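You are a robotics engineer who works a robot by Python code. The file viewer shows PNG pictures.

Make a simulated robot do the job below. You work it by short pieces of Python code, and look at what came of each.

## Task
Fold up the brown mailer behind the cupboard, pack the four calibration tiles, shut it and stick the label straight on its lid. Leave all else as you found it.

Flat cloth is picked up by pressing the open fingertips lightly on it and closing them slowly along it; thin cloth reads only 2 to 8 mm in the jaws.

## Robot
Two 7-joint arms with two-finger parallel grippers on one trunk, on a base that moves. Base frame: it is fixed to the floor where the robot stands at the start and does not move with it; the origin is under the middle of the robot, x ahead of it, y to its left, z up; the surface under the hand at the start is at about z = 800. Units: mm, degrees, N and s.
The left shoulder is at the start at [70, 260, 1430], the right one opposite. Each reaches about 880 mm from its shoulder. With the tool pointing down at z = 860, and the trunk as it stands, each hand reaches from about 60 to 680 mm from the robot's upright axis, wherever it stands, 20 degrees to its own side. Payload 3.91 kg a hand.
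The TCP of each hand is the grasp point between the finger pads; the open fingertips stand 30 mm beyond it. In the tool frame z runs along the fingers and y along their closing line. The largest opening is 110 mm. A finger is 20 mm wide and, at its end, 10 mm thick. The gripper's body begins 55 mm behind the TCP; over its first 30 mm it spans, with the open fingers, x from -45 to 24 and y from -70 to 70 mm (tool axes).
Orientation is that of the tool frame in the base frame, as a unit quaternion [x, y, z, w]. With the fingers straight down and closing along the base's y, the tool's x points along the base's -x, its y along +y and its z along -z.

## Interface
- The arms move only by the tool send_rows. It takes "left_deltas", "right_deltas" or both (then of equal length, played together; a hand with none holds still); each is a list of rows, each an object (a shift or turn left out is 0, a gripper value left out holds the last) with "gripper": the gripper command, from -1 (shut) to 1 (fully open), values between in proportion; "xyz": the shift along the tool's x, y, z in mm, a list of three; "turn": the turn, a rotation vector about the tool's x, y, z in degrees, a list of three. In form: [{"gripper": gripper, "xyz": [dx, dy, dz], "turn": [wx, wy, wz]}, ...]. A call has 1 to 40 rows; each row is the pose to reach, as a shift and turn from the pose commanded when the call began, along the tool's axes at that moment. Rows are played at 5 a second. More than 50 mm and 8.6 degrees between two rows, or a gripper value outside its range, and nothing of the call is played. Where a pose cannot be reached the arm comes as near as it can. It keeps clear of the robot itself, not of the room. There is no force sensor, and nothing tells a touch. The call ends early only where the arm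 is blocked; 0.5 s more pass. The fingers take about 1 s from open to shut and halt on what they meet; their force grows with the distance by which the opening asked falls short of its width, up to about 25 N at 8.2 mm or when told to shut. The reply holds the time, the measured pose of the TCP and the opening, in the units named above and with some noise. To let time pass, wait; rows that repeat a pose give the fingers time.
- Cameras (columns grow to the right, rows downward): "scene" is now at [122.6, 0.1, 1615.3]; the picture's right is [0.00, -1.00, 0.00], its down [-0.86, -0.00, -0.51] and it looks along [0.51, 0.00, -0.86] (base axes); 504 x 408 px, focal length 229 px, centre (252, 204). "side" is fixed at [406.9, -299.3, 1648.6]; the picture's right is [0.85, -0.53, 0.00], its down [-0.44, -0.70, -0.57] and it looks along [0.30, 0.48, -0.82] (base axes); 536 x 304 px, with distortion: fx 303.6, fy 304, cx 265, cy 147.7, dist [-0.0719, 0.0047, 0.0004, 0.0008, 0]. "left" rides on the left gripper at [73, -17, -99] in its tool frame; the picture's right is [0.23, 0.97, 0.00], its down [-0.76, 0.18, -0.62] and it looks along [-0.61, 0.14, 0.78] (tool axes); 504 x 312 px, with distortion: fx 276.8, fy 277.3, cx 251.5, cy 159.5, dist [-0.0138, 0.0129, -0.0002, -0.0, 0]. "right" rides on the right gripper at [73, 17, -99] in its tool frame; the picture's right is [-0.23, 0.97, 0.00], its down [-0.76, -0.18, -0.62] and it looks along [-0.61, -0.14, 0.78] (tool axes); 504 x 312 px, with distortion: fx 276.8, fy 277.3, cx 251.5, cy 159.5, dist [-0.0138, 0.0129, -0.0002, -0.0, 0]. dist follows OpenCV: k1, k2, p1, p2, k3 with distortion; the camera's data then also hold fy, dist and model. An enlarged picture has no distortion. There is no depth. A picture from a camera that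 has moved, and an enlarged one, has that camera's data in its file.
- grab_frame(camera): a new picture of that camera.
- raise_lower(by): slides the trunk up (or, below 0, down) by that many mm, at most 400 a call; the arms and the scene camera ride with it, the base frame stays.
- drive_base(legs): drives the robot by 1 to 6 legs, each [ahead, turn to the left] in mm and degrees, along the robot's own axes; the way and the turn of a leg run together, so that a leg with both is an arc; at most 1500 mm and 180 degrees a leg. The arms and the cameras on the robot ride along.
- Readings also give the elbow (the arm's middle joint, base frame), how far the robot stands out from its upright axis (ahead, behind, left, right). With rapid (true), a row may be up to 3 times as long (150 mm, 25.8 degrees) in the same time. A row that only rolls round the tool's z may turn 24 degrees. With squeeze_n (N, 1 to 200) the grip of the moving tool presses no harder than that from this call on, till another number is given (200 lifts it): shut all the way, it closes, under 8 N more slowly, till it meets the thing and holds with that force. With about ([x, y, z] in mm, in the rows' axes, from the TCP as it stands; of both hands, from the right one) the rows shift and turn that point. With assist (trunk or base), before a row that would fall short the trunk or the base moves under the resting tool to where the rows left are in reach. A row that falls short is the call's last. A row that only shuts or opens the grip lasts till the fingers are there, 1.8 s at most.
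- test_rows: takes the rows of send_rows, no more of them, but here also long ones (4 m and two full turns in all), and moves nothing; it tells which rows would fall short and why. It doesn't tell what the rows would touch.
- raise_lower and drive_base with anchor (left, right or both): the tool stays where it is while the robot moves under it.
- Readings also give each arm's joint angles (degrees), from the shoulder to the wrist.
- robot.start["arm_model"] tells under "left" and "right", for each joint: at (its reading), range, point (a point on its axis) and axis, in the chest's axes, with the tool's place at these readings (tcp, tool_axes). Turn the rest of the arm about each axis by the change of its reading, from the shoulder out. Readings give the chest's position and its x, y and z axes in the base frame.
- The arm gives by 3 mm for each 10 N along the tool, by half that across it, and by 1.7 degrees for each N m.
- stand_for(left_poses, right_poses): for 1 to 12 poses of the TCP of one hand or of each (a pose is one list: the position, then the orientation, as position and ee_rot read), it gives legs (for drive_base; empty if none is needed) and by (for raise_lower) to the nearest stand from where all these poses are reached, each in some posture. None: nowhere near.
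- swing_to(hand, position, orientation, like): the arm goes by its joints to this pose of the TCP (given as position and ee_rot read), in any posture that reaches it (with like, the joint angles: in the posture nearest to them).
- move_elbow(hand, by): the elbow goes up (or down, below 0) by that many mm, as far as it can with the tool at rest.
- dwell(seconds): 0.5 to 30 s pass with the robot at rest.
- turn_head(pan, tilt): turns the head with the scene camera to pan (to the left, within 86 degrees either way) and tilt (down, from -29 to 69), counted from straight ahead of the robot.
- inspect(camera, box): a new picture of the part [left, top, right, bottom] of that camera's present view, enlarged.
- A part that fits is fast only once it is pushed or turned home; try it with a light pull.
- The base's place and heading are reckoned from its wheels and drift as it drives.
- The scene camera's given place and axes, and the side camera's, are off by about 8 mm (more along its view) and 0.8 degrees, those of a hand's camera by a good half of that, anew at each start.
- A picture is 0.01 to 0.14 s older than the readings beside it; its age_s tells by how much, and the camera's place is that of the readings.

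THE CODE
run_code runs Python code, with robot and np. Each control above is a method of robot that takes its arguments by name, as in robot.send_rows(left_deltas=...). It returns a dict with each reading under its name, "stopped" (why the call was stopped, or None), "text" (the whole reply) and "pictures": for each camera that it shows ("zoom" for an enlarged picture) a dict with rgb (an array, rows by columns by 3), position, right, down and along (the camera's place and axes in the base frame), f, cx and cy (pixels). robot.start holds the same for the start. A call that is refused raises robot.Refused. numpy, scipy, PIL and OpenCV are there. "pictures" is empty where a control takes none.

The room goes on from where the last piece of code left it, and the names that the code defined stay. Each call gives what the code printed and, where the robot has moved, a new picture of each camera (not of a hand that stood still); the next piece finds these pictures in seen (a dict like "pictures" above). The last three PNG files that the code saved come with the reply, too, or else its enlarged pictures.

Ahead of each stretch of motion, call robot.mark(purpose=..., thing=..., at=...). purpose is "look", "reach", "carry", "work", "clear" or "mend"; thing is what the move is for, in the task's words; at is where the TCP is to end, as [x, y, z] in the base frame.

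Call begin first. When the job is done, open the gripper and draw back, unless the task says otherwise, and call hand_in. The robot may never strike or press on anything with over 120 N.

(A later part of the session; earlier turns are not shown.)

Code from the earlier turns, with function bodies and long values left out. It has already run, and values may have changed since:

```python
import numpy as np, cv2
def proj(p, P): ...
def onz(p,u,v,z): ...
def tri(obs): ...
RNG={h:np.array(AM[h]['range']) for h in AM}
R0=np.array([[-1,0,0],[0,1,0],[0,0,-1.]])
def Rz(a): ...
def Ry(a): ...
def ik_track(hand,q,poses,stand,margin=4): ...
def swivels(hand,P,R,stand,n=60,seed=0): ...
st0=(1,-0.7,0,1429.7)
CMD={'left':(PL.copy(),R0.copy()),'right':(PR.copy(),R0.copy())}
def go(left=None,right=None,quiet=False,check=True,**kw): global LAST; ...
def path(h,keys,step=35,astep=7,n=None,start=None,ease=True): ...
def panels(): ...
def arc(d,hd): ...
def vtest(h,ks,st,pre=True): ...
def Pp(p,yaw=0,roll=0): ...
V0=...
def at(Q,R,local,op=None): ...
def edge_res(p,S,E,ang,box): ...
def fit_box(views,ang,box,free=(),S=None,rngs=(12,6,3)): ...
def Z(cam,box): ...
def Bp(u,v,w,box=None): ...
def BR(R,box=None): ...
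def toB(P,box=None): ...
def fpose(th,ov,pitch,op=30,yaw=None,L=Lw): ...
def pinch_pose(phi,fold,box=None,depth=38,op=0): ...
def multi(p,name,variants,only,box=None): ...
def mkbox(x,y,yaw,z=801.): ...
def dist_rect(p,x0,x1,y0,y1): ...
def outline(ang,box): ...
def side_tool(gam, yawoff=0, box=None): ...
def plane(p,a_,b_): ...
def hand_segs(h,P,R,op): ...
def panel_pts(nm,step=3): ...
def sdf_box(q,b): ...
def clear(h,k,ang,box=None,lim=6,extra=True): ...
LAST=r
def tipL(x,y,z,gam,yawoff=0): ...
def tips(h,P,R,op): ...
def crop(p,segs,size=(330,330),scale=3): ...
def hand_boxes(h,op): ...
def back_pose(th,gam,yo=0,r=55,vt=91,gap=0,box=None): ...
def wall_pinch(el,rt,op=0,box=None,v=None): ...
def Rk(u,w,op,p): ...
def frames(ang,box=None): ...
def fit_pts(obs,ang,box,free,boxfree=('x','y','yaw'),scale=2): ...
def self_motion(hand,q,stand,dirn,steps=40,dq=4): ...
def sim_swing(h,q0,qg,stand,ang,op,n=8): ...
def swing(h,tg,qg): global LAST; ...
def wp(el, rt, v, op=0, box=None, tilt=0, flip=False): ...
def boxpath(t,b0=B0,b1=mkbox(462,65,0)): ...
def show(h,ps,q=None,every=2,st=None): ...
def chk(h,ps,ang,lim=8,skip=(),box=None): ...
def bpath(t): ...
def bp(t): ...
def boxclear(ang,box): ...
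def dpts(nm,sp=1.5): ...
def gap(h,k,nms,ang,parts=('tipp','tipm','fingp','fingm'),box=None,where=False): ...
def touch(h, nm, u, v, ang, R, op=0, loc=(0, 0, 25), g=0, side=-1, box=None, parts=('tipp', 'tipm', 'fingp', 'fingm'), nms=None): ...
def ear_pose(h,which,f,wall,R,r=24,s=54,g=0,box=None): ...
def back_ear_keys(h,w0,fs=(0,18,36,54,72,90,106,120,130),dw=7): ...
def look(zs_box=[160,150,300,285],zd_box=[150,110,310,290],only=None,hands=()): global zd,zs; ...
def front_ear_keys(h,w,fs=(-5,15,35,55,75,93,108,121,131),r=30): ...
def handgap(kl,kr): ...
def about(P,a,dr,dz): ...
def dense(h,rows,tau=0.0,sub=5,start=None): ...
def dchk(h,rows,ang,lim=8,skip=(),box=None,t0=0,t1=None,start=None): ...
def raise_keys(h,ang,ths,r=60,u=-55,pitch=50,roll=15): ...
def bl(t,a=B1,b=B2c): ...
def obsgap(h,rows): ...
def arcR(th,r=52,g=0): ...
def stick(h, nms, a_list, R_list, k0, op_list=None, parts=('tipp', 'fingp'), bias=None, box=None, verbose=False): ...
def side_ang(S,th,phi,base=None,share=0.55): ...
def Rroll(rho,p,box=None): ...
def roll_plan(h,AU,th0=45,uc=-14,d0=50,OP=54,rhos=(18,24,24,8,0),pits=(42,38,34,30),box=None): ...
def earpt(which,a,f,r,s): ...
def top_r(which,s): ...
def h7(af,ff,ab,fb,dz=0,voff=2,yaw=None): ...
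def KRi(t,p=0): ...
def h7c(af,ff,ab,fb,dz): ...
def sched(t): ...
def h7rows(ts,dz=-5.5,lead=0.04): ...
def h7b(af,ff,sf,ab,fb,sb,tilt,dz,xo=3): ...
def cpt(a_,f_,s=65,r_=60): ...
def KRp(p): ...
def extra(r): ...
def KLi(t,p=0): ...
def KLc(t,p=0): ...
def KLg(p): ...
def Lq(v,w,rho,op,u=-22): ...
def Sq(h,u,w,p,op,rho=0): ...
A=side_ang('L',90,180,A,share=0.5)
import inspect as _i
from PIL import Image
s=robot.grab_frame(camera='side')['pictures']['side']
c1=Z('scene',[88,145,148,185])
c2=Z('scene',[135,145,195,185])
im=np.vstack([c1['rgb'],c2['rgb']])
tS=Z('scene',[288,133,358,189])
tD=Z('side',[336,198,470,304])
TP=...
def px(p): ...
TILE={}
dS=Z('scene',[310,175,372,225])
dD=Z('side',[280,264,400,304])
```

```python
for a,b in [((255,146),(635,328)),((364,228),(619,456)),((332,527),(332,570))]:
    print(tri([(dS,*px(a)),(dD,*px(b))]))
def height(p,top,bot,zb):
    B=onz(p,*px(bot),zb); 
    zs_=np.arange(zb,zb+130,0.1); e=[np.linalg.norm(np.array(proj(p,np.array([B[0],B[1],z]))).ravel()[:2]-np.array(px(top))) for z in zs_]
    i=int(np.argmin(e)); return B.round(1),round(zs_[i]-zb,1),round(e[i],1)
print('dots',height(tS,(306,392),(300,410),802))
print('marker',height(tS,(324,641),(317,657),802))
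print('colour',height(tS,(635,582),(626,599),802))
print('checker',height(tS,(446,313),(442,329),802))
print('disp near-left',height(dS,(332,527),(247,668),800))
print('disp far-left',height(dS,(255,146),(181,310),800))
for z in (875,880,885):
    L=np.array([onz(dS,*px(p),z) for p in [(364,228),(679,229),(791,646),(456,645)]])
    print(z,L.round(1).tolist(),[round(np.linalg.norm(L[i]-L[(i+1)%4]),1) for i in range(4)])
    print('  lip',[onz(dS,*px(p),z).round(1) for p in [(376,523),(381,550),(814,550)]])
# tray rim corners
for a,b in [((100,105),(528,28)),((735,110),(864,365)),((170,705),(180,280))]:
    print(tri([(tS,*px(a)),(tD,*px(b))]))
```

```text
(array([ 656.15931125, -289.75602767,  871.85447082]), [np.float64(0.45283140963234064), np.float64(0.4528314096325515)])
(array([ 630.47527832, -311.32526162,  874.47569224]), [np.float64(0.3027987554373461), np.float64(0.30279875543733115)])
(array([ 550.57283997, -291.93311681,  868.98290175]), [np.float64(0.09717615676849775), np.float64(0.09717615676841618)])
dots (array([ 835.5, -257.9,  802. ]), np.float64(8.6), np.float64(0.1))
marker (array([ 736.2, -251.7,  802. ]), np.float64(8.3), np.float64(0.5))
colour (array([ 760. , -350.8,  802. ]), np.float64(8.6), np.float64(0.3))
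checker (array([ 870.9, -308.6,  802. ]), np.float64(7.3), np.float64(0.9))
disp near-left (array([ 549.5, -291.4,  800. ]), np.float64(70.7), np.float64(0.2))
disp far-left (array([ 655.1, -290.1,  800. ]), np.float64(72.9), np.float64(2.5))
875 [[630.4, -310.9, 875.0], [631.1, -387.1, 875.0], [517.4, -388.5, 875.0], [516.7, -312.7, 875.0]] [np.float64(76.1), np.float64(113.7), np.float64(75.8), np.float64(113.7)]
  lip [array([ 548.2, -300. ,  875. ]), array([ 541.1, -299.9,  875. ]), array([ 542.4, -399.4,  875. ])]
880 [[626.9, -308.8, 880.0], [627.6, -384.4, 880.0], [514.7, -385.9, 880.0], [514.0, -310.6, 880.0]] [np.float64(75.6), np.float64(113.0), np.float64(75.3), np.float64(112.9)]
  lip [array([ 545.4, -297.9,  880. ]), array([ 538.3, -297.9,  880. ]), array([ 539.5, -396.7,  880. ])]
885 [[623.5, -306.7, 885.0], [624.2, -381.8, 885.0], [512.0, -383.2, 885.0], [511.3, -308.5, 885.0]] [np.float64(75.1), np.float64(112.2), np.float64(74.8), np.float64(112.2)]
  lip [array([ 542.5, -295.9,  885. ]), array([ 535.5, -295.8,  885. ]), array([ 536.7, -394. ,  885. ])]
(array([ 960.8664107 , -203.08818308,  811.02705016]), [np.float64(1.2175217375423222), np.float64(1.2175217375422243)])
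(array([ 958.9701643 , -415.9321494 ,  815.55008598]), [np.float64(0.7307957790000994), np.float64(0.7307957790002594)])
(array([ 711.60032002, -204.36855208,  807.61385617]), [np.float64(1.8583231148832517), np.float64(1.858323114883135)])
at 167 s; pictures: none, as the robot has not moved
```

```python
u=Z('scene',[270,235,400,310]); Image.fromarray(u['rgb']).resize((1008,816),Image.BICUBIC).save('t1.png')
u2=Z('scene',[70,235,200,310]); Image.fromarray(u2['rgb']).resize((1008,816),Image.BICUBIC).save('t2.png')
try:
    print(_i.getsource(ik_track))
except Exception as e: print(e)
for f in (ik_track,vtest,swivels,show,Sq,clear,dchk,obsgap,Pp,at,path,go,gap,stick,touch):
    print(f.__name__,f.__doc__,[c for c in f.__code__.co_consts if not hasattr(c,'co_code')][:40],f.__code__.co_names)
print(st0)
am=robot.start['arm_model']
for h in ('left','right'):
    print(h,[ (j['range']) for j in am[h]['joints']] if 'joints' in am[h] else am[h])
qR=LAST['right_joint angles']; qL=LAST['left_joint angles']
print(ik_track('right',qR,[CMD['right']],st0))
```

```text
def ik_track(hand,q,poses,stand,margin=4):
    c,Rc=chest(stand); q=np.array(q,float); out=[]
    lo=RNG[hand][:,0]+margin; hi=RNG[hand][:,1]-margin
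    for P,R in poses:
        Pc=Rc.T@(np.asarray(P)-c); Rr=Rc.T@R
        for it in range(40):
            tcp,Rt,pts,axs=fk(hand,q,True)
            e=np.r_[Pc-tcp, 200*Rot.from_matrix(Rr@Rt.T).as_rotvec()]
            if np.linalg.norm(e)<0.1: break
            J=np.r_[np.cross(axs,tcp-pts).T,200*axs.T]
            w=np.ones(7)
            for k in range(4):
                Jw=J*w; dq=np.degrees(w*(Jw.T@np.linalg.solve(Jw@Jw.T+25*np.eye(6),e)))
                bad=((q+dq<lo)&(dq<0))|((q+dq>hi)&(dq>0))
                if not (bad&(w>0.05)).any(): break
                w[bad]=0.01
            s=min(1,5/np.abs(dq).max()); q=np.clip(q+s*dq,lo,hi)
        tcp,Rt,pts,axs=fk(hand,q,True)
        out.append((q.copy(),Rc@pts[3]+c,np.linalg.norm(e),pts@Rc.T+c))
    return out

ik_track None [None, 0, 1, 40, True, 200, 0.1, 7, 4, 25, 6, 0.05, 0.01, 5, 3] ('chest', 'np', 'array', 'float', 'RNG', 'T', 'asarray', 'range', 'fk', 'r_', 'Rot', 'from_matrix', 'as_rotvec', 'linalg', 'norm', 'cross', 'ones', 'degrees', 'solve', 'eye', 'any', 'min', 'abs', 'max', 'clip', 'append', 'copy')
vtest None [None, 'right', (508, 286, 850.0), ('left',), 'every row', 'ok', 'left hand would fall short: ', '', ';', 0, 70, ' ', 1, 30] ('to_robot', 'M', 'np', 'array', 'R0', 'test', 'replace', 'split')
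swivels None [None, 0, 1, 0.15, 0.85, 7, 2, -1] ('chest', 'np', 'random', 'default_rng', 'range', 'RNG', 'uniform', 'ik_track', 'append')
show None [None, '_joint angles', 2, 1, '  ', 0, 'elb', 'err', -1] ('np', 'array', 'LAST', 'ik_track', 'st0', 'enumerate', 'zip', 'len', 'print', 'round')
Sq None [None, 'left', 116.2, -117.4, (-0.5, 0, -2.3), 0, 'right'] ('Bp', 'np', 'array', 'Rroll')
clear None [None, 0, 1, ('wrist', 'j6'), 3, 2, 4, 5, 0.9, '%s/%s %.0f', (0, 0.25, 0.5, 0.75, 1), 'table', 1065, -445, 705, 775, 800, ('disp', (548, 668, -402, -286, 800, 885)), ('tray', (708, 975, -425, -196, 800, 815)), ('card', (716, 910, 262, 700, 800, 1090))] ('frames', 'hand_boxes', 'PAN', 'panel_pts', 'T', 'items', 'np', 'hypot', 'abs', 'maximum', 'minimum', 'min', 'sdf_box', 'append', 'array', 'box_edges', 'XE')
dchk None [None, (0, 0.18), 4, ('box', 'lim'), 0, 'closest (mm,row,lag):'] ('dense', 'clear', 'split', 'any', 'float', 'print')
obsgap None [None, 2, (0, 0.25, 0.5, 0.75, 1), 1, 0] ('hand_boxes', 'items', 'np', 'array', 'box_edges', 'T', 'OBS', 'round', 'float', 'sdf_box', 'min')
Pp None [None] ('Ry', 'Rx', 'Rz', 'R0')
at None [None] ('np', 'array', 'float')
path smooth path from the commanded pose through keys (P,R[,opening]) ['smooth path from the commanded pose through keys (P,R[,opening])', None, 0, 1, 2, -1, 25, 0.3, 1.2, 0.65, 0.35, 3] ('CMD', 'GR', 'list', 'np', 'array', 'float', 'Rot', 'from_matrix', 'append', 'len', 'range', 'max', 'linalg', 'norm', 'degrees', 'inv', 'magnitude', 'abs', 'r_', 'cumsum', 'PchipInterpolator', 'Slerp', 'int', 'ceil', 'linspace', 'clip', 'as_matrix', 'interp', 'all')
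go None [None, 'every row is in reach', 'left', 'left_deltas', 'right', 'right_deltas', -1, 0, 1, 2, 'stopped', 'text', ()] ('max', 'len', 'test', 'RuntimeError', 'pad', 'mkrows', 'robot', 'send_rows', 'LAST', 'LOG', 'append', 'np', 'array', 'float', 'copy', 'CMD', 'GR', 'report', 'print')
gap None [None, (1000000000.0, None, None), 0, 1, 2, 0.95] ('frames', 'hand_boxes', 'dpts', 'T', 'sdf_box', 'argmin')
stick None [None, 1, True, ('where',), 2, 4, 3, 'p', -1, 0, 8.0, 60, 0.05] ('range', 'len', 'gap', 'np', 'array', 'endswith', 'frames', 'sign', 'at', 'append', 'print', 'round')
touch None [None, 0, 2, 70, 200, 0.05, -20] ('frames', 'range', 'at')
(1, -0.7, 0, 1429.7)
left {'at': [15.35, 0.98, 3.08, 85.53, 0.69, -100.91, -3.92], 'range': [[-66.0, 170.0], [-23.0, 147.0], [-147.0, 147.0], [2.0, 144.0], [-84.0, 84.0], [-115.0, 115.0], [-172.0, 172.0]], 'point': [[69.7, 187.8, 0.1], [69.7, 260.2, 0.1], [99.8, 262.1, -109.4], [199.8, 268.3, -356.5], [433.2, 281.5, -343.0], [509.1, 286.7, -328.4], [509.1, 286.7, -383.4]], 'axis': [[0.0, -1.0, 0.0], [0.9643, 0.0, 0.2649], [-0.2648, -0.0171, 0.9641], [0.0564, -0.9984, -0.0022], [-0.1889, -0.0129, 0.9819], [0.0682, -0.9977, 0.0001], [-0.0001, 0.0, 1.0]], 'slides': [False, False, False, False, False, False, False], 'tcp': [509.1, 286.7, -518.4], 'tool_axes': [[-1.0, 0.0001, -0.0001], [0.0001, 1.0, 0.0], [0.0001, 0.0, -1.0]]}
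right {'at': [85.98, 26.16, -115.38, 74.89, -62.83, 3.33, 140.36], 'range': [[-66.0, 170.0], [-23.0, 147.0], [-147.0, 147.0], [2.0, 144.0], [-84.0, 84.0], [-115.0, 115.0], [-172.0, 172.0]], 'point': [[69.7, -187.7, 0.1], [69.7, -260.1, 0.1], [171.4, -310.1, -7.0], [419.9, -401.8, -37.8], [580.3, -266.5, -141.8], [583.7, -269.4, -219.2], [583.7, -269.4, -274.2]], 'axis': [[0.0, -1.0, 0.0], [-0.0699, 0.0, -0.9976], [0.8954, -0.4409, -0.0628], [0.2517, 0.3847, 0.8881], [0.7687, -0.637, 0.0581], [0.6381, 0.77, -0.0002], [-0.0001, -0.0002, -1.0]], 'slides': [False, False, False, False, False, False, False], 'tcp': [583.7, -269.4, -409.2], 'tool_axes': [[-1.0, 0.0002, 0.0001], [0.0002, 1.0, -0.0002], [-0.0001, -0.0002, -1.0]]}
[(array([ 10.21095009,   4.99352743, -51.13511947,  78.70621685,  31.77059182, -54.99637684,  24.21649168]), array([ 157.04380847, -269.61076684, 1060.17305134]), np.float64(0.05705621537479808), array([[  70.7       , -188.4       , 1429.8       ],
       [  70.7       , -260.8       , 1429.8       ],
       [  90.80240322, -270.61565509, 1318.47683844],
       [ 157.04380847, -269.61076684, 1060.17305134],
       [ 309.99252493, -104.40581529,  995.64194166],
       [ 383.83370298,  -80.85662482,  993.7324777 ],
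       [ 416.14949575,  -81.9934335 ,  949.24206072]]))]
at 167 s; pictures: t1.png, t2.png
```

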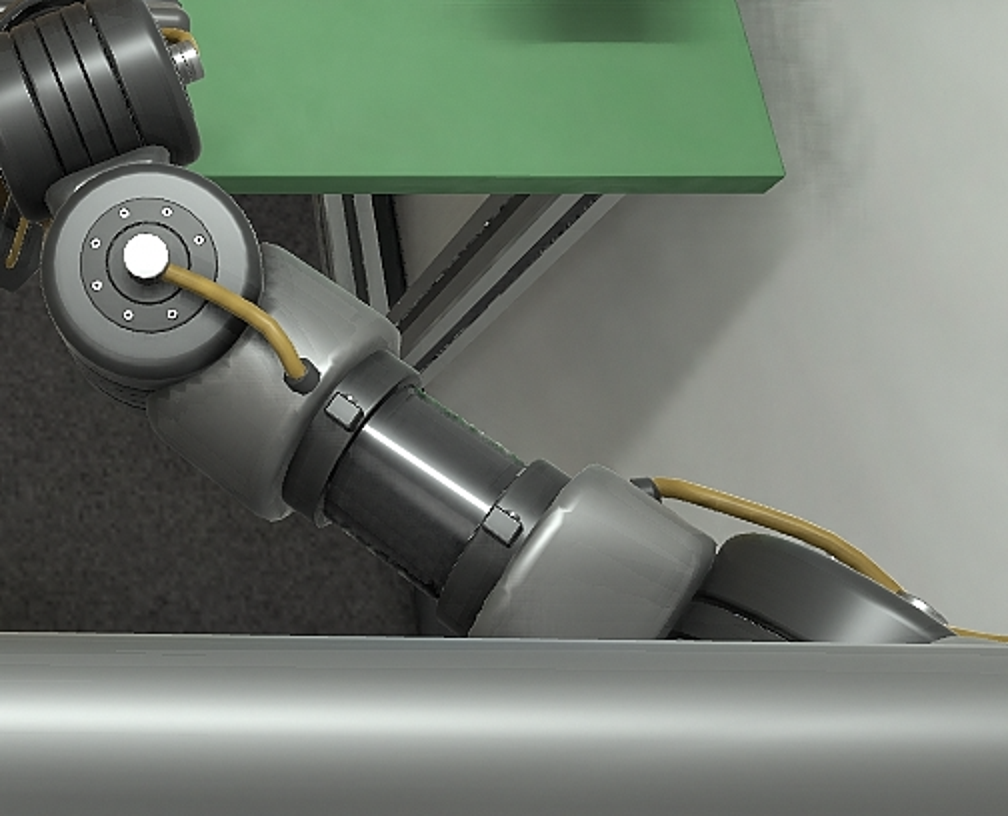

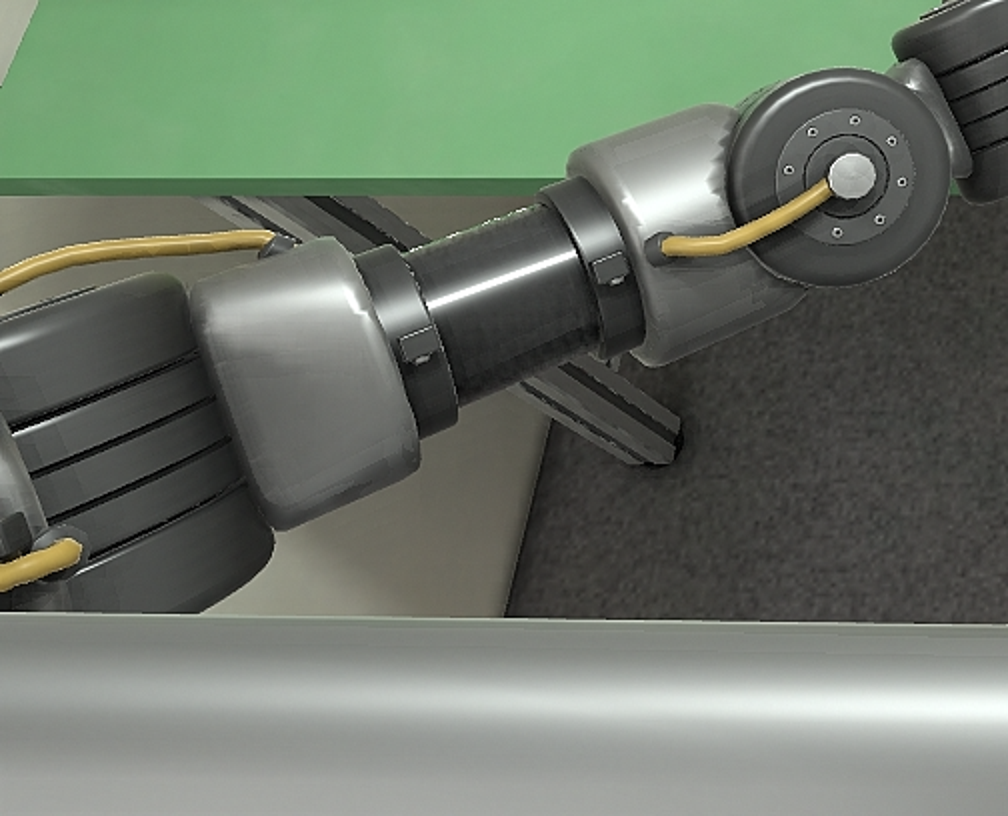

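```python
A.update(flapL=0,flapR=0)
def FP(h,ang,beta=45,l=108,d=62,op=0,box=None,w=0):
    sg=1 if h=='left' else -1; nm='flapL' if h=='left' else 'flapR'
    Rf,tf=frames(ang,box)[nm]; b=np.radians(beta)
    z=np.array([-np.sin(b),-sg*np.cos(b),0]); x=np.array([np.cos(b),-sg*np.sin(b),0])
    return (tf+Rf@[150+l,sg*(109.5+d),w],Rf@np.stack([x,np.cross(z,x),z],1),op)
def TK(h,ang,beta=45,s=55,v=100,op=0,box=None,cam=1):
    sg=1 if h=='left' else -1
    Rf,tf=frames(ang,box)['tuck']; b=np.radians(beta)
    z=np.array([-np.sin(b),-sg*np.cos(b),0]); x=cam*np.array([np.cos(b),-sg*np.sin(b),0])
    return (tf+Rf@[298+s,sg*v,0],Rf@np.stack([x,np.cross(z,x),z],1),op)
def LA(g=None,fl=0,tk=0,base=None):
    a=dict(base or A); a.update(flapL=fl,flapR=fl,tuck=tk)
    if g is not None: a['lid']=180-g-a['back']
    return a
def flapseq(h,box,beta=45):
    return [FP(h,LA(96,f),beta,box=box) for f in range(0,95,15)]+[FP(h,LA(g,92),beta,box=box) for g in (85,75,65,55,45)]
def margins(h,q): return np.minimum(q-RNG[h][:,0],RNG[h][:,1]-q)
def best_track(h,ks,st,n=25):
    res=[]
    for s in swivels(h,ks[0][0],ks[0][1],st,n=n):
        o=ik_track(h,s[0],[k[:2] for k in ks],st)
        err=max(x[2] for x in o); m=min(margins(h,x[0]).min() for x in o); ey=max(abs(x[1][1]) for x in o)
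        res.append((err<1,round(m),round(ey),o))
    return res
for c in [(560,-20),(540,-20)]:
  b=mkbox(c[0],c[1],0)
  for s in (0,60,120):
    for dz in (0,-120):
        st=(s,0,0,1430+dz); line=[]
        for h in ('left','right'):
            r=[x for x in best_track(h,flapseq(h,b),st,n=14) if x[0] and (h=='left' or x[2]<385)]
            if r:
                x=max(r,key=lambda x:x[1]); line.append('%s m%d ey%d q0%s q1%s'%(h[0],x[1],x[2],x[3][0][0].round(0).astype(int).tolist(),x[3][-1][0].round(0).astype(int).tolist()))
            else: line.append(h[0]+' none')
        print(c,s,dz,*line,sep=' | ')
```

```text
(560, -20) | 0 | 0 | l none | r none
(560, -20) | 0 | -120 | l none | r none
(560, -20) | 60 | 0 | l none | r none
(560, -20) | 60 | -120 | l none | r none
(560, -20) | 120 | 0 | l none | r none
(560, -20) | 120 | -120 | l none | r none
(540, -20) | 0 | 0 | l none | r none
(540, -20) | 0 | -120 | l none | r none
(540, -20) | 60 | 0 | l none | r none
(540, -20) | 60 | -120 | l none | r none
(540, -20) | 120 | 0 | l none | r none
(540, -20) | 120 | -120 | l none | r none
at 167 s; pictures: none, as the robot has not moved
```

```python
b=mkbox(560,-20,0); st=(60,0,0,1310)
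ks=flapseq('left',b)
for k in ks[::3]: print(k[0].round(0),'z',k[1][:,2].round(2),'x',k[1][:,0].round(2),'wrist',(k[0]-190*k[1][:,2]).round(0))
for i in (0,3,6,9,11):
    S=swivels('left',ks[i][0],ks[i][1],st,n=25)
    print(i,len(S))
    for s in sorted(S,key=lambda s:s[1][1])[::max(1,len(S)//6)]: print('    ',s[0].round(0),s[1].round(0))
```

```text
[655. 152. 982.] z [-0.07 -0.71 -0.7 ] x [ 0.07 -0.71  0.7 ] wrist [ 669.  286. 1115.]
[611. 133. 986.] z [ 0.42 -0.5  -0.76] x [ 0.57 -0.5   0.65] wrist [ 531.  228. 1130.]
[593.  90. 988.] z [ 0.63 -0.   -0.78] x [ 0.78 -0.    0.63] wrist [ 474.   90. 1136.]
[542.  87. 946.] z [ 0.94  0.02 -0.34] x [0.34 0.02 0.94] wrist [ 363.   83. 1011.]
0 12
     [  95.   28. -136.   78.   -6.   38. -105.] [ 475.  419. 1318.]
     [  67.   30.  -67.   66.  -72.   19. -145.] [ 450.  423. 1188.]
     [  69.   31.  -73.   68.  -67.   22. -142.] [ 451.  429. 1199.]
     [  71.   32.  -78.   69.  -63.   24. -140.] [ 452.  432. 1208.]
     [  72.   32.  -80.   70.  -62.   25. -139.] [ 453.  434. 1212.]
     [  78.   33.  -94.   73.  -50.   31. -132.] [ 457.  440. 1239.]
3 18
     [  21.  -17.    2.  110.   45. -109.   97.] [289. 148. 984.]
     [ 103.   28. -143.  112.   -4.  -20.  -66.] [ 468.  424. 1363.]
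     [  96.   35. -129.  112.  -15.  -21.  -71.] [ 455.  455. 1325.]
     [ 52.  38. -58. 109. -61. -29. -88.] [ 390.  471. 1131.]
     [ 59.  40. -68. 110. -54. -27. -86.] [ 399.  481. 1160.]
     [ 66.  41. -80. 110. -47. -26. -83.] [ 409.  487. 1191.]
6 13
     [ 108.   -7. -142.  114.  -50.  -38.   27.] [ 492.  196. 1404.]
     [  20.   -4.  -18.  114.  -52. -102. -112.] [286. 226. 966.]
     [  21.    1.  -25.  115.  -40. -101. -117.] [291. 253. 967.]
     [  22.    5.  -32.  116.  -27. -100. -122.] [299. 277. 971.]
     [  93.    7. -116.  113.  -76.  -45.   18.] [ 509.  281. 1313.]
     [  23.    6.  -34.  116.  -22. -100. -124.] [302. 285. 973.]
     [  49.   19.  -86.  114.   64. -103. -158.] [ 411.  351. 1072.]
9 10
     [-14. -17. -27. 116.  34. -28. 150.] [ 72. 137. 956.]
     [-10. -11. -33. 115.  42. -29. 153.] [ 89. 169. 944.]
     [  3.   3. -55. 114.  67. -34. 160.] [164. 253. 932.]
     [  73.   11. -131.  116.  -12. -107.  -37.] [ 484.  309. 1184.]
     [  68.   14. -120.  116.  -28. -108.  -32.] [ 469.  329. 1155.]
     [  63.   16. -111.  116.  -41. -109.  -28.] [ 454.  339. 1129.]
     [  58.   17. -104.  115.  -52. -110.  -24.] [ 439.  343. 1107.]
     [  58.   17. -103.  115.  -53. -110.  -24.] [ 439.  343. 1106.]
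     [  57.   17. -103.  115.  -53. -110.  -24.] [ 438.  344. 1105.]
     [  55.   17.  -99.  115.  -59. -111.  -22.] [ 429.  344. 1093.]
11 3
     [-18. -11. -25. 101.  22.   7. 166.] [ 44. 176. 950.]
     [-18. -11. -25. 101.  22.   7. 166.] [ 44. 177. 950.]
     [-18. -11. -25. 101.  22.   7. 166.] [ 45. 177. 950.]
at 167 s; pictures: none, as the robot has not moved
```

```python
def FP(h,ang,beta=45,l=108,d=62,op=0,box=None,w=0,cam=-1):
    sg=1 if h=='left' else -1; nm='flapL' if h=='left' else 'flapR'
    Rf,tf=frames(ang,box)[nm]; b=np.radians(beta)
    z=np.array([-np.sin(b),-sg*np.cos(b),0]); x=cam*np.array([np.cos(b),-sg*np.sin(b),0])
    return (tf+Rf@[150+l,sg*(109.5+d),w],Rf@np.stack([x,np.cross(z,x),z],1),op)
def flapseq(h,box,beta=45,g0=96):
    return [FP(h,LA(g0,f),beta,box=box) for f in range(0,95,15)]+[FP(h,LA(g,92),beta,box=box) for g in (85,75,65,55,45)]
import time; t0=time.time()
qn=np.array([20,20,-50,90,0,-60,30.])
for cx in (560,600):
  b=mkbox(cx,0,0)
  for beta in (30,45):
    for s,dz in ((0,0),(0,-100),(60,0),(120,0)):
        st=(s,0,0,1430+dz); ks=flapseq('left',b,beta)
        r=[x for x in best_track('left',ks,st,n=10) if x[0]]
        if r:
            x=max(r,key=lambda x:x[1]); print(cx,beta,s,dz,len(r),'m%d ey%d'%(x[1],x[2]),*[x[3][i][0].round(0).astype(int).tolist() for i in (0,6,-1)])
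        else: print(cx,beta,s,dz,'none')
print(time.time()-t0)
```

```text
560 30 0 0 none
560 30 0 -100 none
560 30 60 0 4 m14 ey450 [61, 17, -83, 24, -65, 51, 6] [10, 8, -51, 101, 52, -53, -1] [4, -9, -45, 38, 68, 42, 41]
560 30 120 0 3 m15 ey494 [49, 33, -66, 61, -59, 31, 20] [2, 6, -51, 109, 61, -49, -13] [-4, -6, -48, 49, 69, 42, 36]
560 45 0 0 1 m4 ey291 [54, -1, 49, 21, -30, -90, -81] [19, 3, -38, 91, 32, -71, 7] [8, 1, -58, 57, 59, 9, 31]
560 45 0 -100 none
560 45 60 0 none
560 45 120 0 none
600 30 0 0 none
600 30 0 -100 none
600 30 60 0 3 m8 ey452 [64, 11, -109, 14, -33, 73, 35] [24, 16, -65, 95, 45, -60, 24] [12, -14, -36, 22, 67, 49, 46]
600 30 120 0 3 m10 ey473 [56, 26, -73, 43, -61, 40, 14] [10, 10, -55, 103, 58, -54, -2] [3, -8, -50, 38, 74, 39, 44]
600 45 0 0 none
600 45 0 -100 none
600 45 60 0 1 m4 ey318 [49, -6, 55, 35, -39, -98, -76] [19, 7, -44, 95, 32, -74, 13] [11, 4, -71, 57, 69, 1, 37]
600 45 120 0 none
12.928277015686035
at 167 s; pictures: none, as the robot has not moved
```

```python
def vt(h,ks,st):
    ks=[(np.array(k[0],float)+[0,0,1429.7-st[3]],k[1]) for k in ks]
    return vtest(h,ks[:39],st[:3])
for a in (470,510,550):
  b=mkbox(a,0,0)
  for beta in (50,62,78):
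    for dz in (0,-80):
        st=(0,0,0,1430+dz); ks=flapseq('left',b,beta)
        r=[x for x in best_track('left',ks,st,n=10) if x[0]]
        s='none'
        if r:
            x=max(r,key=lambda x:x[1]); s='%d m%d ey%d (min ey %d) '%(len(r),x[1],x[2],min(y[2] for y in r))+' '.join(str(x[3][i][0].round(0).astype(int).tolist()) for i in (0,6,-1))
        print(a,beta,dz,s,'|',vt('left',ks,st))
```

```text
470 50 0 none | row 13 (row 13: joint 3, 7 at its end (1 is at the shoulder)  short by 21.0 mm and 9.0 degr
470 50 -80 none | row 8, 9, 10, 11, 12, 13 (row 8: joint 5, 7 at its end (1 is at the sh  short by 8.0 mm and 7.0 degre
470 62 0 none | row 13 (row 13: joint 3, 7 at its end (1 is at the shoulder)  short by 4.0 mm and 2.0 degre
470 62 -80 none | row 8, 9, 10, 11, 12, 13 (row 8: joint 5, 7 at its end (1 is at the sh  short by 5.0 mm and 5.0 degre
470 78 0 1 m4 ey372 (min ey 372) [29, -9, 2, 76, 10, -111, -96] [23, 3, -40, 94, 40, -110, 0] [22, 17, -99, 93, 80, -52, 26] | ok
470 78 -80 none | row 9, 10, 11, 12, 13 (row 9: joint 5, 7 at its end (1 is at the shoul  short by 19.0 mm and 9.0 degr
510 50 0 none | row 13 (row 13: joint 3, 7 at its end (1 is at the shoulder)  short by 23.0 mm and 10.0 deg
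510 50 -80 none | row 9, 10, 11 (row 9: joint 5, 7 at its end (1 is at the shoulder)  short by 24.0 mm and 11.0 deg
510 62 0 1 m4 ey256 (min ey 256) [44, -10, 10, 49, 62, -106, -150] [27, 1, -49, 88, 80, -95, -31] [-6, 3, -43, 85, 43, -7, 8] | row 13 (row 13: joint 3, 7 at its end (1 is at the shoulder)  short by 7.0 mm and 3.0 degre
510 62 -80 none | row 9, 10, 11, 12 (row 9: joint 5, 7 at its end (1 is at the shoulder)  short by 17.0 mm and 8.0 degr
510 78 0 3 m4 ey341 (min ey 341) [88, 9, -143, 62, -30, 31, 68] [84, 9, -120, 82, -57, -8, 164] [65, 5, -141, 95, -24, -85, 166] | ok
510 78 -80 none | row 10, 11, 12, 13 (row 10: joint 5, 7 at its end (1 is at the shoulde  short by 22.0 mm and 10.0 deg
550 50 0 2 m5 ey356 (min ey 352) [55, 3, 37, 14, -51, -81, -59] [22, 8, -39, 93, 9, -79, 31] [23, 7, -99, 56, 79, -26, 47] | row 12, 13 (row 12: joint 3, 7 at its end (1 is at the shoulder)  short by 7.0 mm and 3.0 degre
550 50 -80 none | ok
550 62 0 2 m6 ey357 (min ey 203) [48, -6, 34, 39, -37, -96, -68] [23, 0, -27, 89, 5, -89, 22] [25, 13, -97, 72, 72, -37, 41] | ok
550 62 -80 none | ok
550 78 0 5 m13 ey361 (min ey 203) [47, -6, 15, 43, -35, -97, -60] [28, -7, -17, 78, 1, -102, 17] [26, 18, -89, 86, 57, -53, 40] | ok
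550 78 -80 none | ok
at 167 s; pictures: scene, side
```

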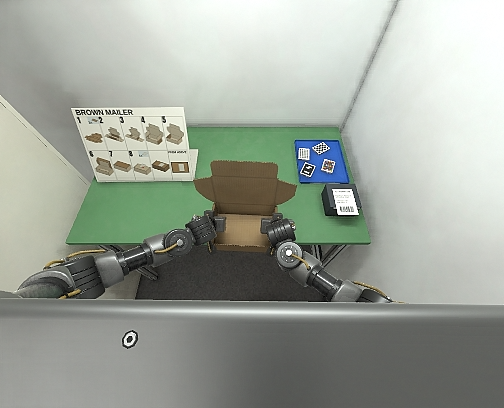

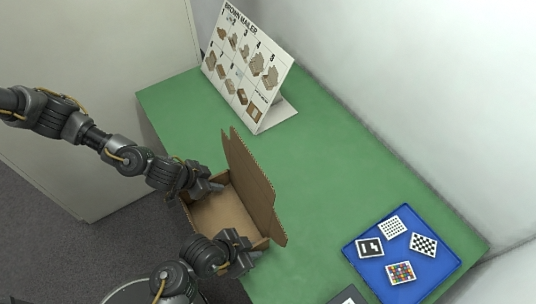

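```python
TL={}
for k,C in TILE.items():
    c=C.mean(0); e=[C[(i+1)%4]-C[i] for i in range(4)]
    lg=(e[1]-e[3])[:2]; sh=(e[0]-e[2])[:2]
    a1=np.degrees(np.arctan2(lg[1],lg[0])); a2=np.degrees(np.arctan2(sh[1],sh[0]))+90
    a1=(a1+90)%180-90; a2=(a2+90)%180-90
    TL[k]=(c,0.58*a1+0.42*a2); print(k,c.round(1),round(a1,1),round(a2,1))
def Rt(az,p):  # closing along azimuth az+90 (yaw az), leaning forward by p
    return Rz(az)@Ry(-p)@R0
def pickpose(k,p=8,zt=803.8,op=84,flip=0):
    c,a=TL[k]; R=Rt(a+90+flip,p); return at([c[0],c[1],zt+10*np.sin(np.radians(abs(p)))],R,[0,0,30],op)
def placepose(u,v,box,p=8,yaw=0,zt=803.5,op=69):
    R=Rt(box['yaw']+yaw,p); Q=Bp(u,v,0,box); return at([Q[0],Q[1],zt+10*np.sin(np.radians(abs(p)))],R,[0,0,30],op)
def up(k,dz,op=None): return (k[0]+[0,0,dz],k[1],k[2] if op is None else op)
def tileseq(box,p=8):
    ks=[]
    for k,(u,v) in (('marker',(28,47)),('dots',(-28,47)),('colour',(28,-47)),('checker',(-28,-47))):
        a=pickpose(k,p); b=placepose(u,v,box,p); mid=(Bp(-10,-230,125,box),Rt(box['yaw']+25,p))
        ks+=[up(a,50),a,up(a,50),mid,up(b,95),b,up(b,95),mid]
    return ks
for bx in [(548,110,12),(560,60,8)]:
  b=mkbox(*bx)
  for d,hd in ((205,25),(235,20),(235,12),(190,32)):
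    x,y=arc(d,hd)[:2]
    for dz in (0,-70):
        st=(x,y,hd,1430+dz); ks=tileseq(b)
        print(bx,np.round(st),[vt('right',ks[i:i+8],st) for i in (0,8,16,24)])
```

```text
dots [ 872.8 -237.9  810.6] -7.1 -7.8
checker [ 910.3 -323.3  810.3] -56.4 -56.5
marker [ 776.8 -244.7  812. ] -26.3 -27.4
colour [ 800.6 -340.3  811.4] -21.3 -21.9
(548, 110, 12) [ 199.   44.   25. 1430.] ['row 6, 7, 8, 9 (row 6: joint 5, 7 at its end (1 is at the shoulder)  short by 157.0 mm and 15.0 de', 'row 6, 7, 8, 9 (row 6: joint 5, 7 at its end (1 is at the shoulder)  short by 179.0 mm and 17.0 de', 'row 6, 7, 8, 9 (row 6: joint 5, 7 at its end (1 is at the shoulder)  short by 82.0 mm and 11.0 deg', 'row 6, 7, 8, 9 (row 6: joint 5, 7 at its end (1 is at the shoulder)  short by 101.0 mm and 14.0 de']
(548, 110, 12) [ 199.   44.   25. 1360.] ['row 6, 7, 8, 9 (row 6: joint 5, 7 at its end (1 is at the shoulder)  short by 232.0 mm and 21.0 de', 'row 6, 7, 8, 9 (row 6: joint 5, 7 at its end (1 is at the shoulder)  short by 240.0 mm and 22.0 de', 'row 6, 7, 8, 9 (row 6: joint 5, 7 at its end (1 is at the shoulder)  short by 148.0 mm and 20.0 de', 'row 6, 7, 8, 9 (row 6: joint 5, 7 at its end (1 is at the shoulder)  short by 151.0 mm and 21.0 de']
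(548, 110, 12) [ 230.   41.   20. 1430.] ['row 6, 7, 8 (row 6: joint 5, 7 at its end (1 is at the shoulder)  short by 180.0 mm and 17.0 de', 'row 6, 7, 8, 9 (row 6: joint 5, 7 at its end (1 is at the shoulder)  short by 197.0 mm and 18.0 de', 'row 6, 7, 8, 9 (row 6: joint 5, 7 at its end (1 is at the shoulder)  short by 101.0 mm and 14.0 de', 'row 6, 7, 8, 9 (row 6: joint 5, 7 at its end (1 is at the shoulder)  short by 117.0 mm and 16.0 de']
(548, 110, 12) [ 230.   41.   20. 1360.] ['row 6, 7, 8, 9 (row 6: joint 3, 7 at its end (1 is at the shoulder)  short by 246.0 mm and 22.0 de', 'row 6, 7, 8, 9 (row 6: joint 5, 7 at its end (1 is at the shoulder)  short by 262.0 mm and 24.0 de', 'row 6, 7, 8, 9 (row 6: joint 5, 7 at its end (1 is at the shoulder)  short by 167.0 mm and 23.0 de', 'row 6, 7, 8, 9 (row 6: joint 5, 7 at its end (1 is at the shoulder)  short by 170.0 mm and 23.0 de']
(548, 110, 12) [ 233.   25.   12. 1430.] ['row 6, 7, 8, 9 (row 6: joint 5, 7 at its end (1 is at the shoulder)  short by 152.0 mm and 14.0 de', 'row 6, 7, 8, 9 (row 6: joint 5, 7 at its end (1 is at the shoulder)  short by 182.0 mm and 17.0 de', 'row 6, 8, 9 (row 6: joint 5, 7 at its end (1 is at the shoulder)  short by 82.0 mm and 11.0 deg', 'ok']
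(548, 110, 12) [ 233.   25.   12. 1360.] ['row 6, 7, 8, 9 (row 6: joint 5, 7 at its end (1 is at the shoulder)  short by 244.0 mm and 22.0 de', 'row 6, 7, 8, 9 (row 6: joint 7 at its end (1 is at the shoulder)  short by 253.0 mm and 23.0 de', 'row 6, 7, 8, 9 (row 6: joint 5, 7 at its end (1 is at the shoulder)  short by 156.0 mm and 21.0 de', 'row 6, 7, 8, 9 (row 6: joint 5, 7 at its end (1 is at the shoulder)  short by 161.0 mm and 22.0 de']
(548, 110, 12) [ 180.   52.   32. 1430.] ['row 6, 7, 8, 9 (row 6: joint 5, 7 at its end (1 is at the shoulder)  short by 149.0 mm and 14.0 de', 'row 6, 7, 8, 9 (row 6: joint 5, 7 at its end (1 is at the shoulder)  short by 170.0 mm and 16.0 de', 'row 6, 8, 9 (row 6: joint 5, 7 at its end (1 is at the shoulder)  short by 71.0 mm and 9.0 degr', 'row 6, 7, 8, 9 (row 6: joint 5, 7 at its end (1 is at the shoulder)  short by 93.0 mm and 12.0 deg']
(548, 110, 12) [ 180.   52.   32. 1360.] ['row 6, 7, 8, 9 (row 6: joint 5, 7 at its end (1 is at the shoulder)  short by 221.0 mm and 20.0 de', 'row 6, 7, 8, 9 (row 6: joint 7 at its end (1 is at the shoulder)  short by 231.0 mm and 21.0 de', 'row 6, 7, 8, 9 (row 6: joint 5, 7 at its end (1 is at the shoulder)  short by 133.0 mm and 19.0 de', 'row 6, 7, 8, 9 (row 6: joint 3, 7 at its end (1 is at the shoulder)  short by 128.0 mm and 18.0 de']
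(560, 60, 8) [ 199.   44.   25. 1430.] ['row 6, 7, 8, 9 (row 6: joint 5, 7 at its end (1 is at the shoulder)  short by 141.0 mm and 12.0 de', 'row 6, 7, 8, 9 (row 6: joint 5, 7 at its end (1 is at the shoulder)  short by 163.0 mm and 15.0 de', 'row 6, 8, 9 (row 6: joint 5, 7 at its end (1 is at the shoulder)  short by 68.0 mm and 9.0 degr', 'row 6, 7, 8, 9 (row 6: joint 5, 7 at its end (1 is at the shoulder)  short by 88.0 mm and 12.0 deg']
(560, 60, 8) [ 199.   44.   25. 1360.] ['row 6, 7, 8, 9 (row 6: joint 5, 7 at its end (1 is at the shoulder)  short by 216.0 mm and 20.0 de', 'row 6, 7, 8, 9 (row 6: joint 5, 7 at its end (1 is at the shoulder)  short by 222.0 mm and 20.0 de', 'row 6, 7, 8, 9 (row 6: joint 5, 7 at its end (1 is at the shoulder)  short by 129.0 mm and 18.0 de', 'row 6, 7, 8, 9 (row 6: joint 5, 7 at its end (1 is at the shoulder)  short by 137.0 mm and 19.0 de']
(560, 60, 8) [ 230.   41.   20. 1430.] ['row 6, 7, 8, 9 (row 6: joint 5, 7 at its end (1 is at the shoulder)  short by 167.0 mm and 16.0 de', 'row 6, 7, 8, 9 (row 6: joint 5, 7 at its end (1 is at the shoulder)  short by 184.0 mm and 17.0 de', 'row 6, 7, 8, 9 (row 6: joint 5, 7 at its end (1 is at the shoulder)  short by 88.0 mm and 12.0 deg', 'row 6, 7, 8, 9 (row 6: joint 5, 7 at its end (1 is at the shoulder)  short by 105.0 mm and 15.0 de']
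(560, 60, 8) [ 230.   41.   20. 1360.] ['row 6, 7, 8, 9 (row 6: joint 3, 7 at its end (1 is at the shoulder)  short by 221.0 mm and 20.0 de', 'row 6, 7, 8, 9 (row 6: joint 4, 5, 7 at its end (1 is at the shoulder)  short by 245.0 mm and 22.0 de', 'row 6, 7, 8, 9 (row 6: joint 5, 7 at its end (1 is at the shoulder)  short by 150.0 mm and 20.0 de', 'row 6, 7, 8, 9 (row 6: joint 4, 5, 7 at its end (1 is at the shoulder)  short by 157.0 mm and 21.0 de']
(560, 60, 8) [ 233.   25.   12. 1430.] ['row 6, 7, 8, 9 (row 6: joint 5, 7 at its end (1 is at the shoulder)  short by 152.0 mm and 14.0 de', 'row 6, 7, 8, 9 (row 6: joint 5, 7 at its end (1 is at the shoulder)  short by 178.0 mm and 17.0 de', 'row 6, 7, 8, 9 (row 6: joint 5, 7 at its end (1 is at the shoulder)  short by 80.0 mm and 10.0 deg', 'row 6, 7, 8, 9 (row 6: joint 5, 7 at its end (1 is at the shoulder)  short by 101.0 mm and 14.0 de']
(560, 60, 8) [ 233.   25.   12. 1360.] ['row 6, 7, 8, 9 (row 6: joint 5, 7 at its end (1 is at the shoulder)  short by 233.0 mm and 21.0 de', 'row 6, 7, 8, 9 (row 6: joint 3, 7 at its end (1 is at the shoulder)  short by 232.0 mm and 21.0 de', 'row 6, 7, 8, 9 (row 6: joint 7 at its end (1 is at the shoulder)  short by 148.0 mm and 20.0 de', 'row 6, 7, 8, 9 (row 6: joint 5, 7 at its end (1 is at the shoulder)  short by 153.0 mm and 21.0 de']
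(560, 60, 8) [ 180.   52.   32. 1430.] ['row 6, 7, 8, 9 (row 6: joint 5, 7 at its end (1 is at the shoulder)  short by 129.0 mm and 11.0 de', 'row 6, 7, 8, 9 (row 6: joint 5, 7 at its end (1 is at the shoulder)  short by 151.0 mm and 14.0 de', 'row 6, 8, 9 (row 6: joint 5, 7 at its end (1 is at the shoulder)  short by 56.0 mm and 7.0 degr', 'row 6, 7, 8, 9 (row 6: joint 5, 7 at its end (1 is at the shoulder)  short by 77.0 mm and 10.0 deg']
(560, 60, 8) [ 180.   52.   32. 1360.] ['row 6, 7, 8, 9 (row 6: joint 5, 7 at its end (1 is at the shoulder)  short by 198.0 mm and 18.0 de', 'row 6, 7, 8, 9 (row 6: joint 4, 5, 7 at its end (1 is at the shoulder)  short by 210.0 mm and 19.0 de', 'row 6, 7, 8, 9 (row 6: joint 5, 7 at its end (1 is at the shoulder)  short by 115.0 mm and 16.0 de', 'row 6, 7, 8, 9 (row 6: joint 4, 5, 7 at its end (1 is at the shoulder)  short by 124.0 mm and 17.0 de']
at 167 s; pictures: scene, side
```

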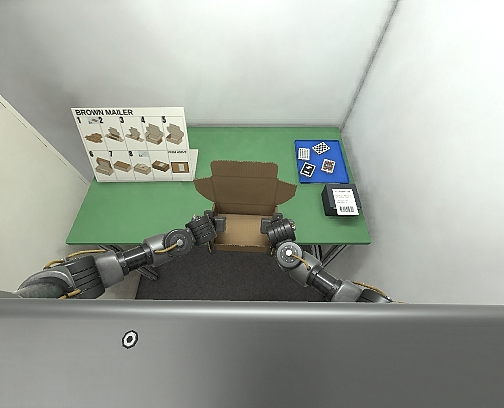

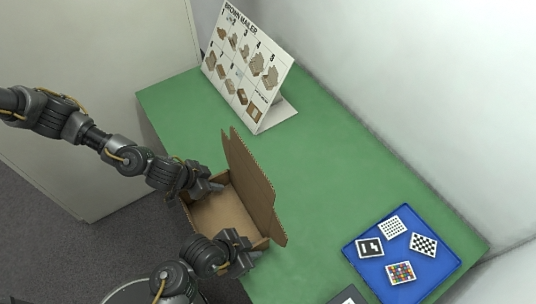

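```python
stz=(0,0,0,1429.7)
for yaw,p,z in ((0,8,930),(0,20,925),(60,8,930)):
    print('yaw',yaw,'pitch',p,'z',z)
    for a in (340,400,460,520):
        line=[]
        for y in (-240,-180,-120,-60,0,60):
            ks=[(np.array([580,-400,880.]),Rt(50,8)),(np.array([a,-280,z*1.]),Rt(yaw+10,p)),(np.array([a,y,z*1.]),Rt(yaw,p)),(np.array([a,y,835.]),Rt(yaw,min(p,10))),(np.array([a,y,z*1.]),Rt(yaw,p))]
            r=vt('right',ks,stz); line.append('ok ' if r=='ok' else '-- ')
        print('   ',a,*line)
```

```text
yaw 0 pitch 8 z 930
    340 ok  ok  ok  ok  --  -- 
    400 ok  ok  ok  --  --  -- 
    460 ok  ok  ok  ok  --  -- 
    520 ok  ok  ok  ok  ok  -- 
yaw 0 pitch 20 z 925
    340 ok  --  --  --  --  -- 
    400 ok  ok  ok  --  --  -- 
    460 ok  ok  ok  ok  --  -- 
    520 ok  ok  ok  ok  ok  -- 
yaw 60 pitch 8 z 930
    340 ok  ok  ok  ok  ok  -- 
    400 ok  ok  ok  ok  ok  -- 
    460 ok  ok  ok  ok  ok  -- 
    520 ok  ok  ok  ok  ok  ok
at 167 s; pictures: scene, side
```

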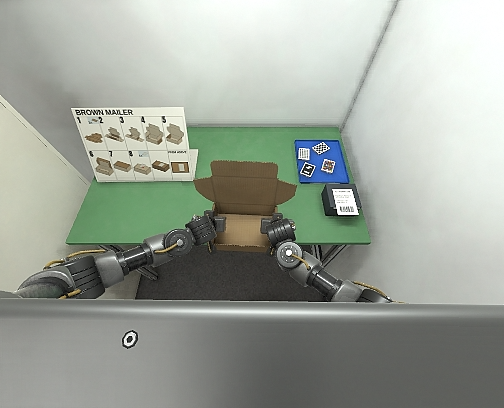

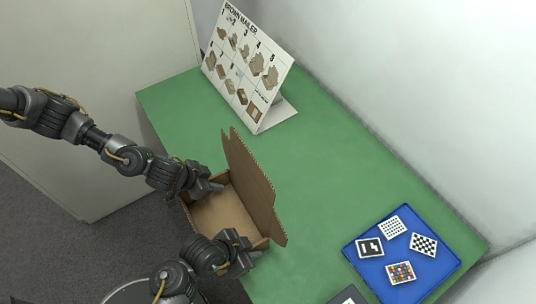

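```python
PLAN=[('checker',80,20),('marker',26.5,15),('dots',-27,10),('colour',-80.5,7)]
def tileseq(box):
    ks=[]
    for k,v,p in PLAN:
        a=pickpose(k,p); b=placepose(0,v,box,p,yaw=90); mid=(Bp(0,-230,125,box),Rt(box['yaw']+80,p))
        ks+=[up(a,50),a,up(a,50),mid,up(b,95),b,up(b,95),mid]
    return ks
for bx in [(548,110,12),(570,60,8),(580,20,4)]:
  b=mkbox(*bx)
  for d,hd in ((205,25),(230,18),(235,10)):
    x,y=arc(d,hd)[:2]
    for dz in (0,-50):
        st=(x,y,hd,1430+dz); ks=tileseq(b)
        print(bx,np.round(st),[vt('right',ks[i:i+8],st)[:16] for i in (0,8,16,24)], 'reach',[round(np.linalg.norm(ks[i][0]-190*ks[i][1][:,2]-(np.array([x,y,st[3]])+Rz(hd)@[70,-260,0]))) for i in (1,17)])
```

```text
(548, 110, 12) [ 199.   44.   25. 1430.] ['ok', 'ok', 'ok', 'ok'] reach [664, 652]
(548, 110, 12) [ 199.   44.   25. 1380.] ['ok', 'ok', 'ok', 'ok'] reach [634, 622]
(548, 110, 12) [ 226.   36.   18. 1430.] ['row 6, 7, 8 (row', 'ok', 'ok', 'ok'] reach [655, 647]
(548, 110, 12) [ 226.   36.   18. 1380.] ['row 6, 7, 8 (row', 'ok', 'ok', 'ok'] reach [624, 617]
(548, 110, 12) [ 234.   20.   10. 1430.] ['row 6, 7, 8, 9 (', 'row 6, 7, 8 (row', 'ok', 'ok'] reach [665, 663]
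(548, 110, 12) [ 234.   20.   10. 1380.] ['row 6, 7, 8, 9 (', 'row 6, 7, 8 (row', 'ok', 'ok'] reach [635, 633]
(570, 60, 8) [ 199.   44.   25. 1430.] ['ok', 'ok', 'ok', 'ok'] reach [664, 652]
(570, 60, 8) [ 199.   44.   25. 1380.] ['ok', 'ok', 'ok', 'ok'] reach [634, 622]
(570, 60, 8) [ 226.   36.   18. 1430.] ['ok', 'ok', 'ok', 'ok'] reach [655, 647]
(570, 60, 8) [ 226.   36.   18. 1380.] ['ok', 'ok', 'ok', 'ok'] reach [624, 617]
(570, 60, 8) [ 234.   20.   10. 1430.] ['row 6, 7, 8 (row', 'ok', 'ok', 'ok'] reach [665, 663]
(570, 60, 8) [ 234.   20.   10. 1380.] ['row 6, 7, 8 (row', 'ok', 'ok', 'ok'] reach [635, 633]
(580, 20, 4) [ 199.   44.   25. 1430.] ['ok', 'ok', 'ok', 'ok'] reach [664, 652]
(580, 20, 4) [ 199.   44.   25. 1380.] ['ok', 'ok', 'ok', 'ok'] reach [634, 622]
(580, 20, 4) [ 226.   36.   18. 1430.] ['ok', 'ok', 'ok', 'ok'] reach [655, 647]
(580, 20, 4) [ 226.   36.   18. 1380.] ['ok', 'ok', 'ok', 'ok'] reach [624, 617]
(580, 20, 4) [ 234.   20.   10. 1430.] ['ok', 'ok', 'ok', 'ok'] reach [665, 663]
(580, 20, 4) [ 234.   20.   10. 1380.] ['ok', 'ok', 'ok', 'ok'] reach [635, 633]
at 167 s; pictures: scene, side
```

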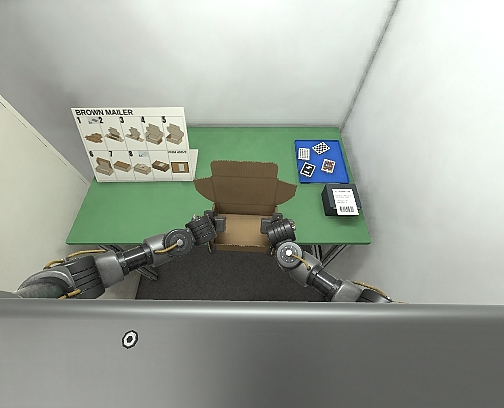

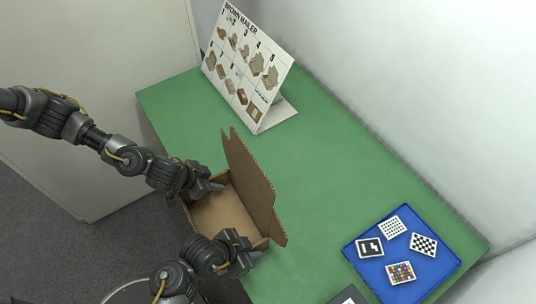

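```python
B2=mkbox(556,95,12); S1=(199,44,25,1429.7); S2=(19,-16,12,1429.7)
def rel(a,b): return a
# flap fold, both arms
for beta in (62,70,78):
    print('flaps',beta,[vt(h,flapseq(h,B2,beta),S2) for h in ('left','right')])
# tuck prefold upright (G) followed by the flap
for h in ('left','right'):
    for beta in (62,90):
        ks=[TK(h,LA(96,0,t),beta,s=62,v=88 if beta<80 else 50,box=B2,cam=-1) for t in (0,20,40,60)]
        print('tuck G',h,beta,vt(h,ks,S2),vt(h,ks+flapseq(h,B2,62),S2))
# tuck prefold at 45 deg (V2)
for h in ('left','right'):
  for cam in (1,-1):
    for beta in (90,60):
        ks=flapseq(h,B2,78)+[TK(h,LA(48,90,t),beta,s=66,v=60 if beta>80 else 92,box=B2,cam=cam) for t in (0,20,40,60)]
        print('tuck V2',h,cam,beta,vt(h,ks,S2))
# final push
ks=flapseq('right',B2,70)+[(Bp(-60,-20,215,B2),BR(Pp(30),B2)),(Bp(-85,-20,160,B2),BR(Pp(50),B2)),(Bp(-100,-20,105,B2),BR(Pp(68),B2))]
print('push',vt('right',ks,S2))
for roll,p in ((0,0),(-20,0),(-40,0),(-30,10)):
    R=BR(Pp(p,0,roll),B2); k=at(Bp(100,40,40,B2),R,[0,0,30],0)
    print('stop',roll,p,vt('left',flapseq('left',B2,70)+[(Bp(0,200,150,B2),R),k],S2),round(np.linalg.norm(k[0]-190*k[1][:,2]-(np.array([19,-16,1430])+Rz(12)@[70,260,0]))))
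for p in (90,80,70):
  for yaw in (0,180):
    R=Pp(p,90+yaw); k=(np.array([508,-350,873.]),R); k2=(Bp(-62,-15,92,B2),BR(R,B2))
    print('label',p,yaw,vt('right',[(Bp(-100,-20,105,B2),BR(Pp(68),B2)),(k[0]-[60,0,0],R),k,up(k+(0,),50),k2],S2))
```

```text
flaps 62 ['ok', 'ok']
flaps 70 ['ok', 'ok']
flaps 78 ['ok', 'ok']
tuck G left 62 ok row 17 (row 17: joint 3, 7 at its end (1 is at the shoulder)  short by 11.0 mm and 5.0 degr
tuck G left 90 ok ok
tuck G right 62 ok row 17 (row 17: joint 3, 7 at its end (1 is at the shoulder)  short by 14.0 mm and 6.0 degr
tuck G right 90 ok ok
tuck V2 left 1 90 row 15, 16, 17 (row 15: joint 3, 7 at its end (1 is at the shoulder)  short by 8.0 mm and 7.0 degre
tuck V2 left 1 60 ok
tuck V2 left -1 90 row 17 (row 17: joint 3, 6 at its end (1 is at the shoulder)  short by 18.0 mm and 18.0 deg
tuck V2 left -1 60 ok
tuck V2 right 1 90 row 15, 16, 17 (row 15: joint 3, 7 at its end (1 is at the shoulder)  short by 9.0 mm and 7.0 degre
tuck V2 right 1 60 ok
tuck V2 right -1 90 row 17 (row 17: joint 3, 6 at its end (1 is at the shoulder)  short by 19.0 mm and 18.0 deg
tuck V2 right -1 60 ok
push ok
stop 0 0 row 15 (row 15: the arm is stretched  short by 38.0 mm and 0.0 degr 721
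stop -20 0 row 15 (row 15: joint 3 at its end (1 is at the shoulder)  short by 28.0 mm and 0.0 degr 709
stop -40 0 row 15 (row 15: the arm is stretched  short by 38.0 mm and 0.0 degr 720
stop -30 10 ok 686
label 90 0 row 6 (row 6: the arm would meet the robot's body  short by 23.0 mm and 1.0 degr
label 90 180 row 6 (row 6: the arm would meet the robot's body  short by 24.0 mm and 1.0 degr
label 80 0 ok
label 80 180 row 6 (row 6: the arm would meet the other arm  short by 24.0 mm and 1.0 degr
label 70 0 ok
label 70 180 row 6 (row 6: the arm would meet the other arm  short by 37.0 mm and 1.0 degr
at 167 s; pictures: scene, side
```

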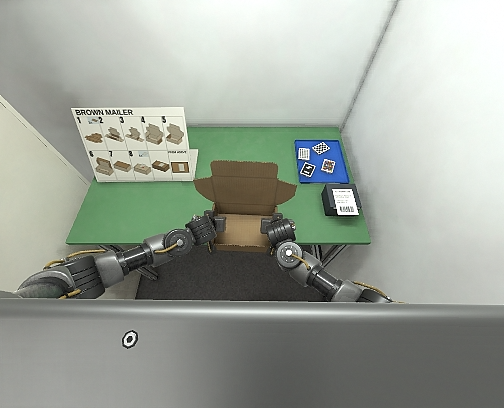

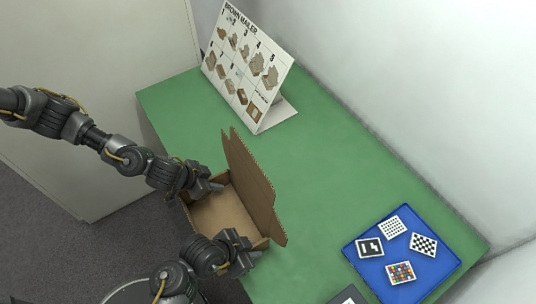

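```python
rows={}
for h in ('left','right'):
    rows[h]=path(h,[Sq(h,20,50,35.5,18),Sq(h,8,52,34,18)],n=3)+[Sq(h,8,52,34,0)]
    dchk(h,rows[h][:3],A,lim=8,skip=('outL','outR','inL','inR','earL','earR'),t0=2)
robot.mark(purpose='work',thing='side walls of the brown mailer',at=[float(v) for v in rows['right'][-1][0]])
r=go(rows['left'],rows['right']); extra(r)
look(hands=('left','right'))
```

```text
left closest (mm,row,lag): {'fingp/rimL': (5.0, 2.0, 0), 'mountp/rimL': (5.0, 2.0, 0), 'fingm/rimL': (5.0, 2.0, 0), 'mountm/rimL': (5.0, 2.0, 0), 'house/rimL': (-1.0, 2.0, 0.18), 'cam/front': (7.0, 2.0, 0.18)}
right closest (mm,row,lag): {'fingp/rimR': (4.0, 2.0, 0), 'mountp/rimR': (4.0, 2.0, 0), 'fingm/rimR': (6.0, 2.0, 0), 'mountm/rimR': (6.0, 2.0, 0), 'house/rimR': (2.0, 2.0, 0.18)}
left at [488.1 150.8 853.4] off cmd [1.9 1.4 2.7] rot off [-0.  -0.1 -0.3] open 9.2 q [ 22.  26. -68.  90.   4. -60.  65.] elbow [ 210.  400. 1109.]
right at [478.9 -84.6 853.3] off cmd [ 0.4 -0.5  0.3] rot off [-0.3 -0.1 -0.2] open 9.3 q [  9.   6. -53.  84.  35. -60.  22.] elbow [ 150. -275. 1059.]
t 168.5 stopped None chest [-0.5, -0.1, 1429.6]
[]
at 169 s; pictures: scene, right, left, side, a.png, b.png
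```

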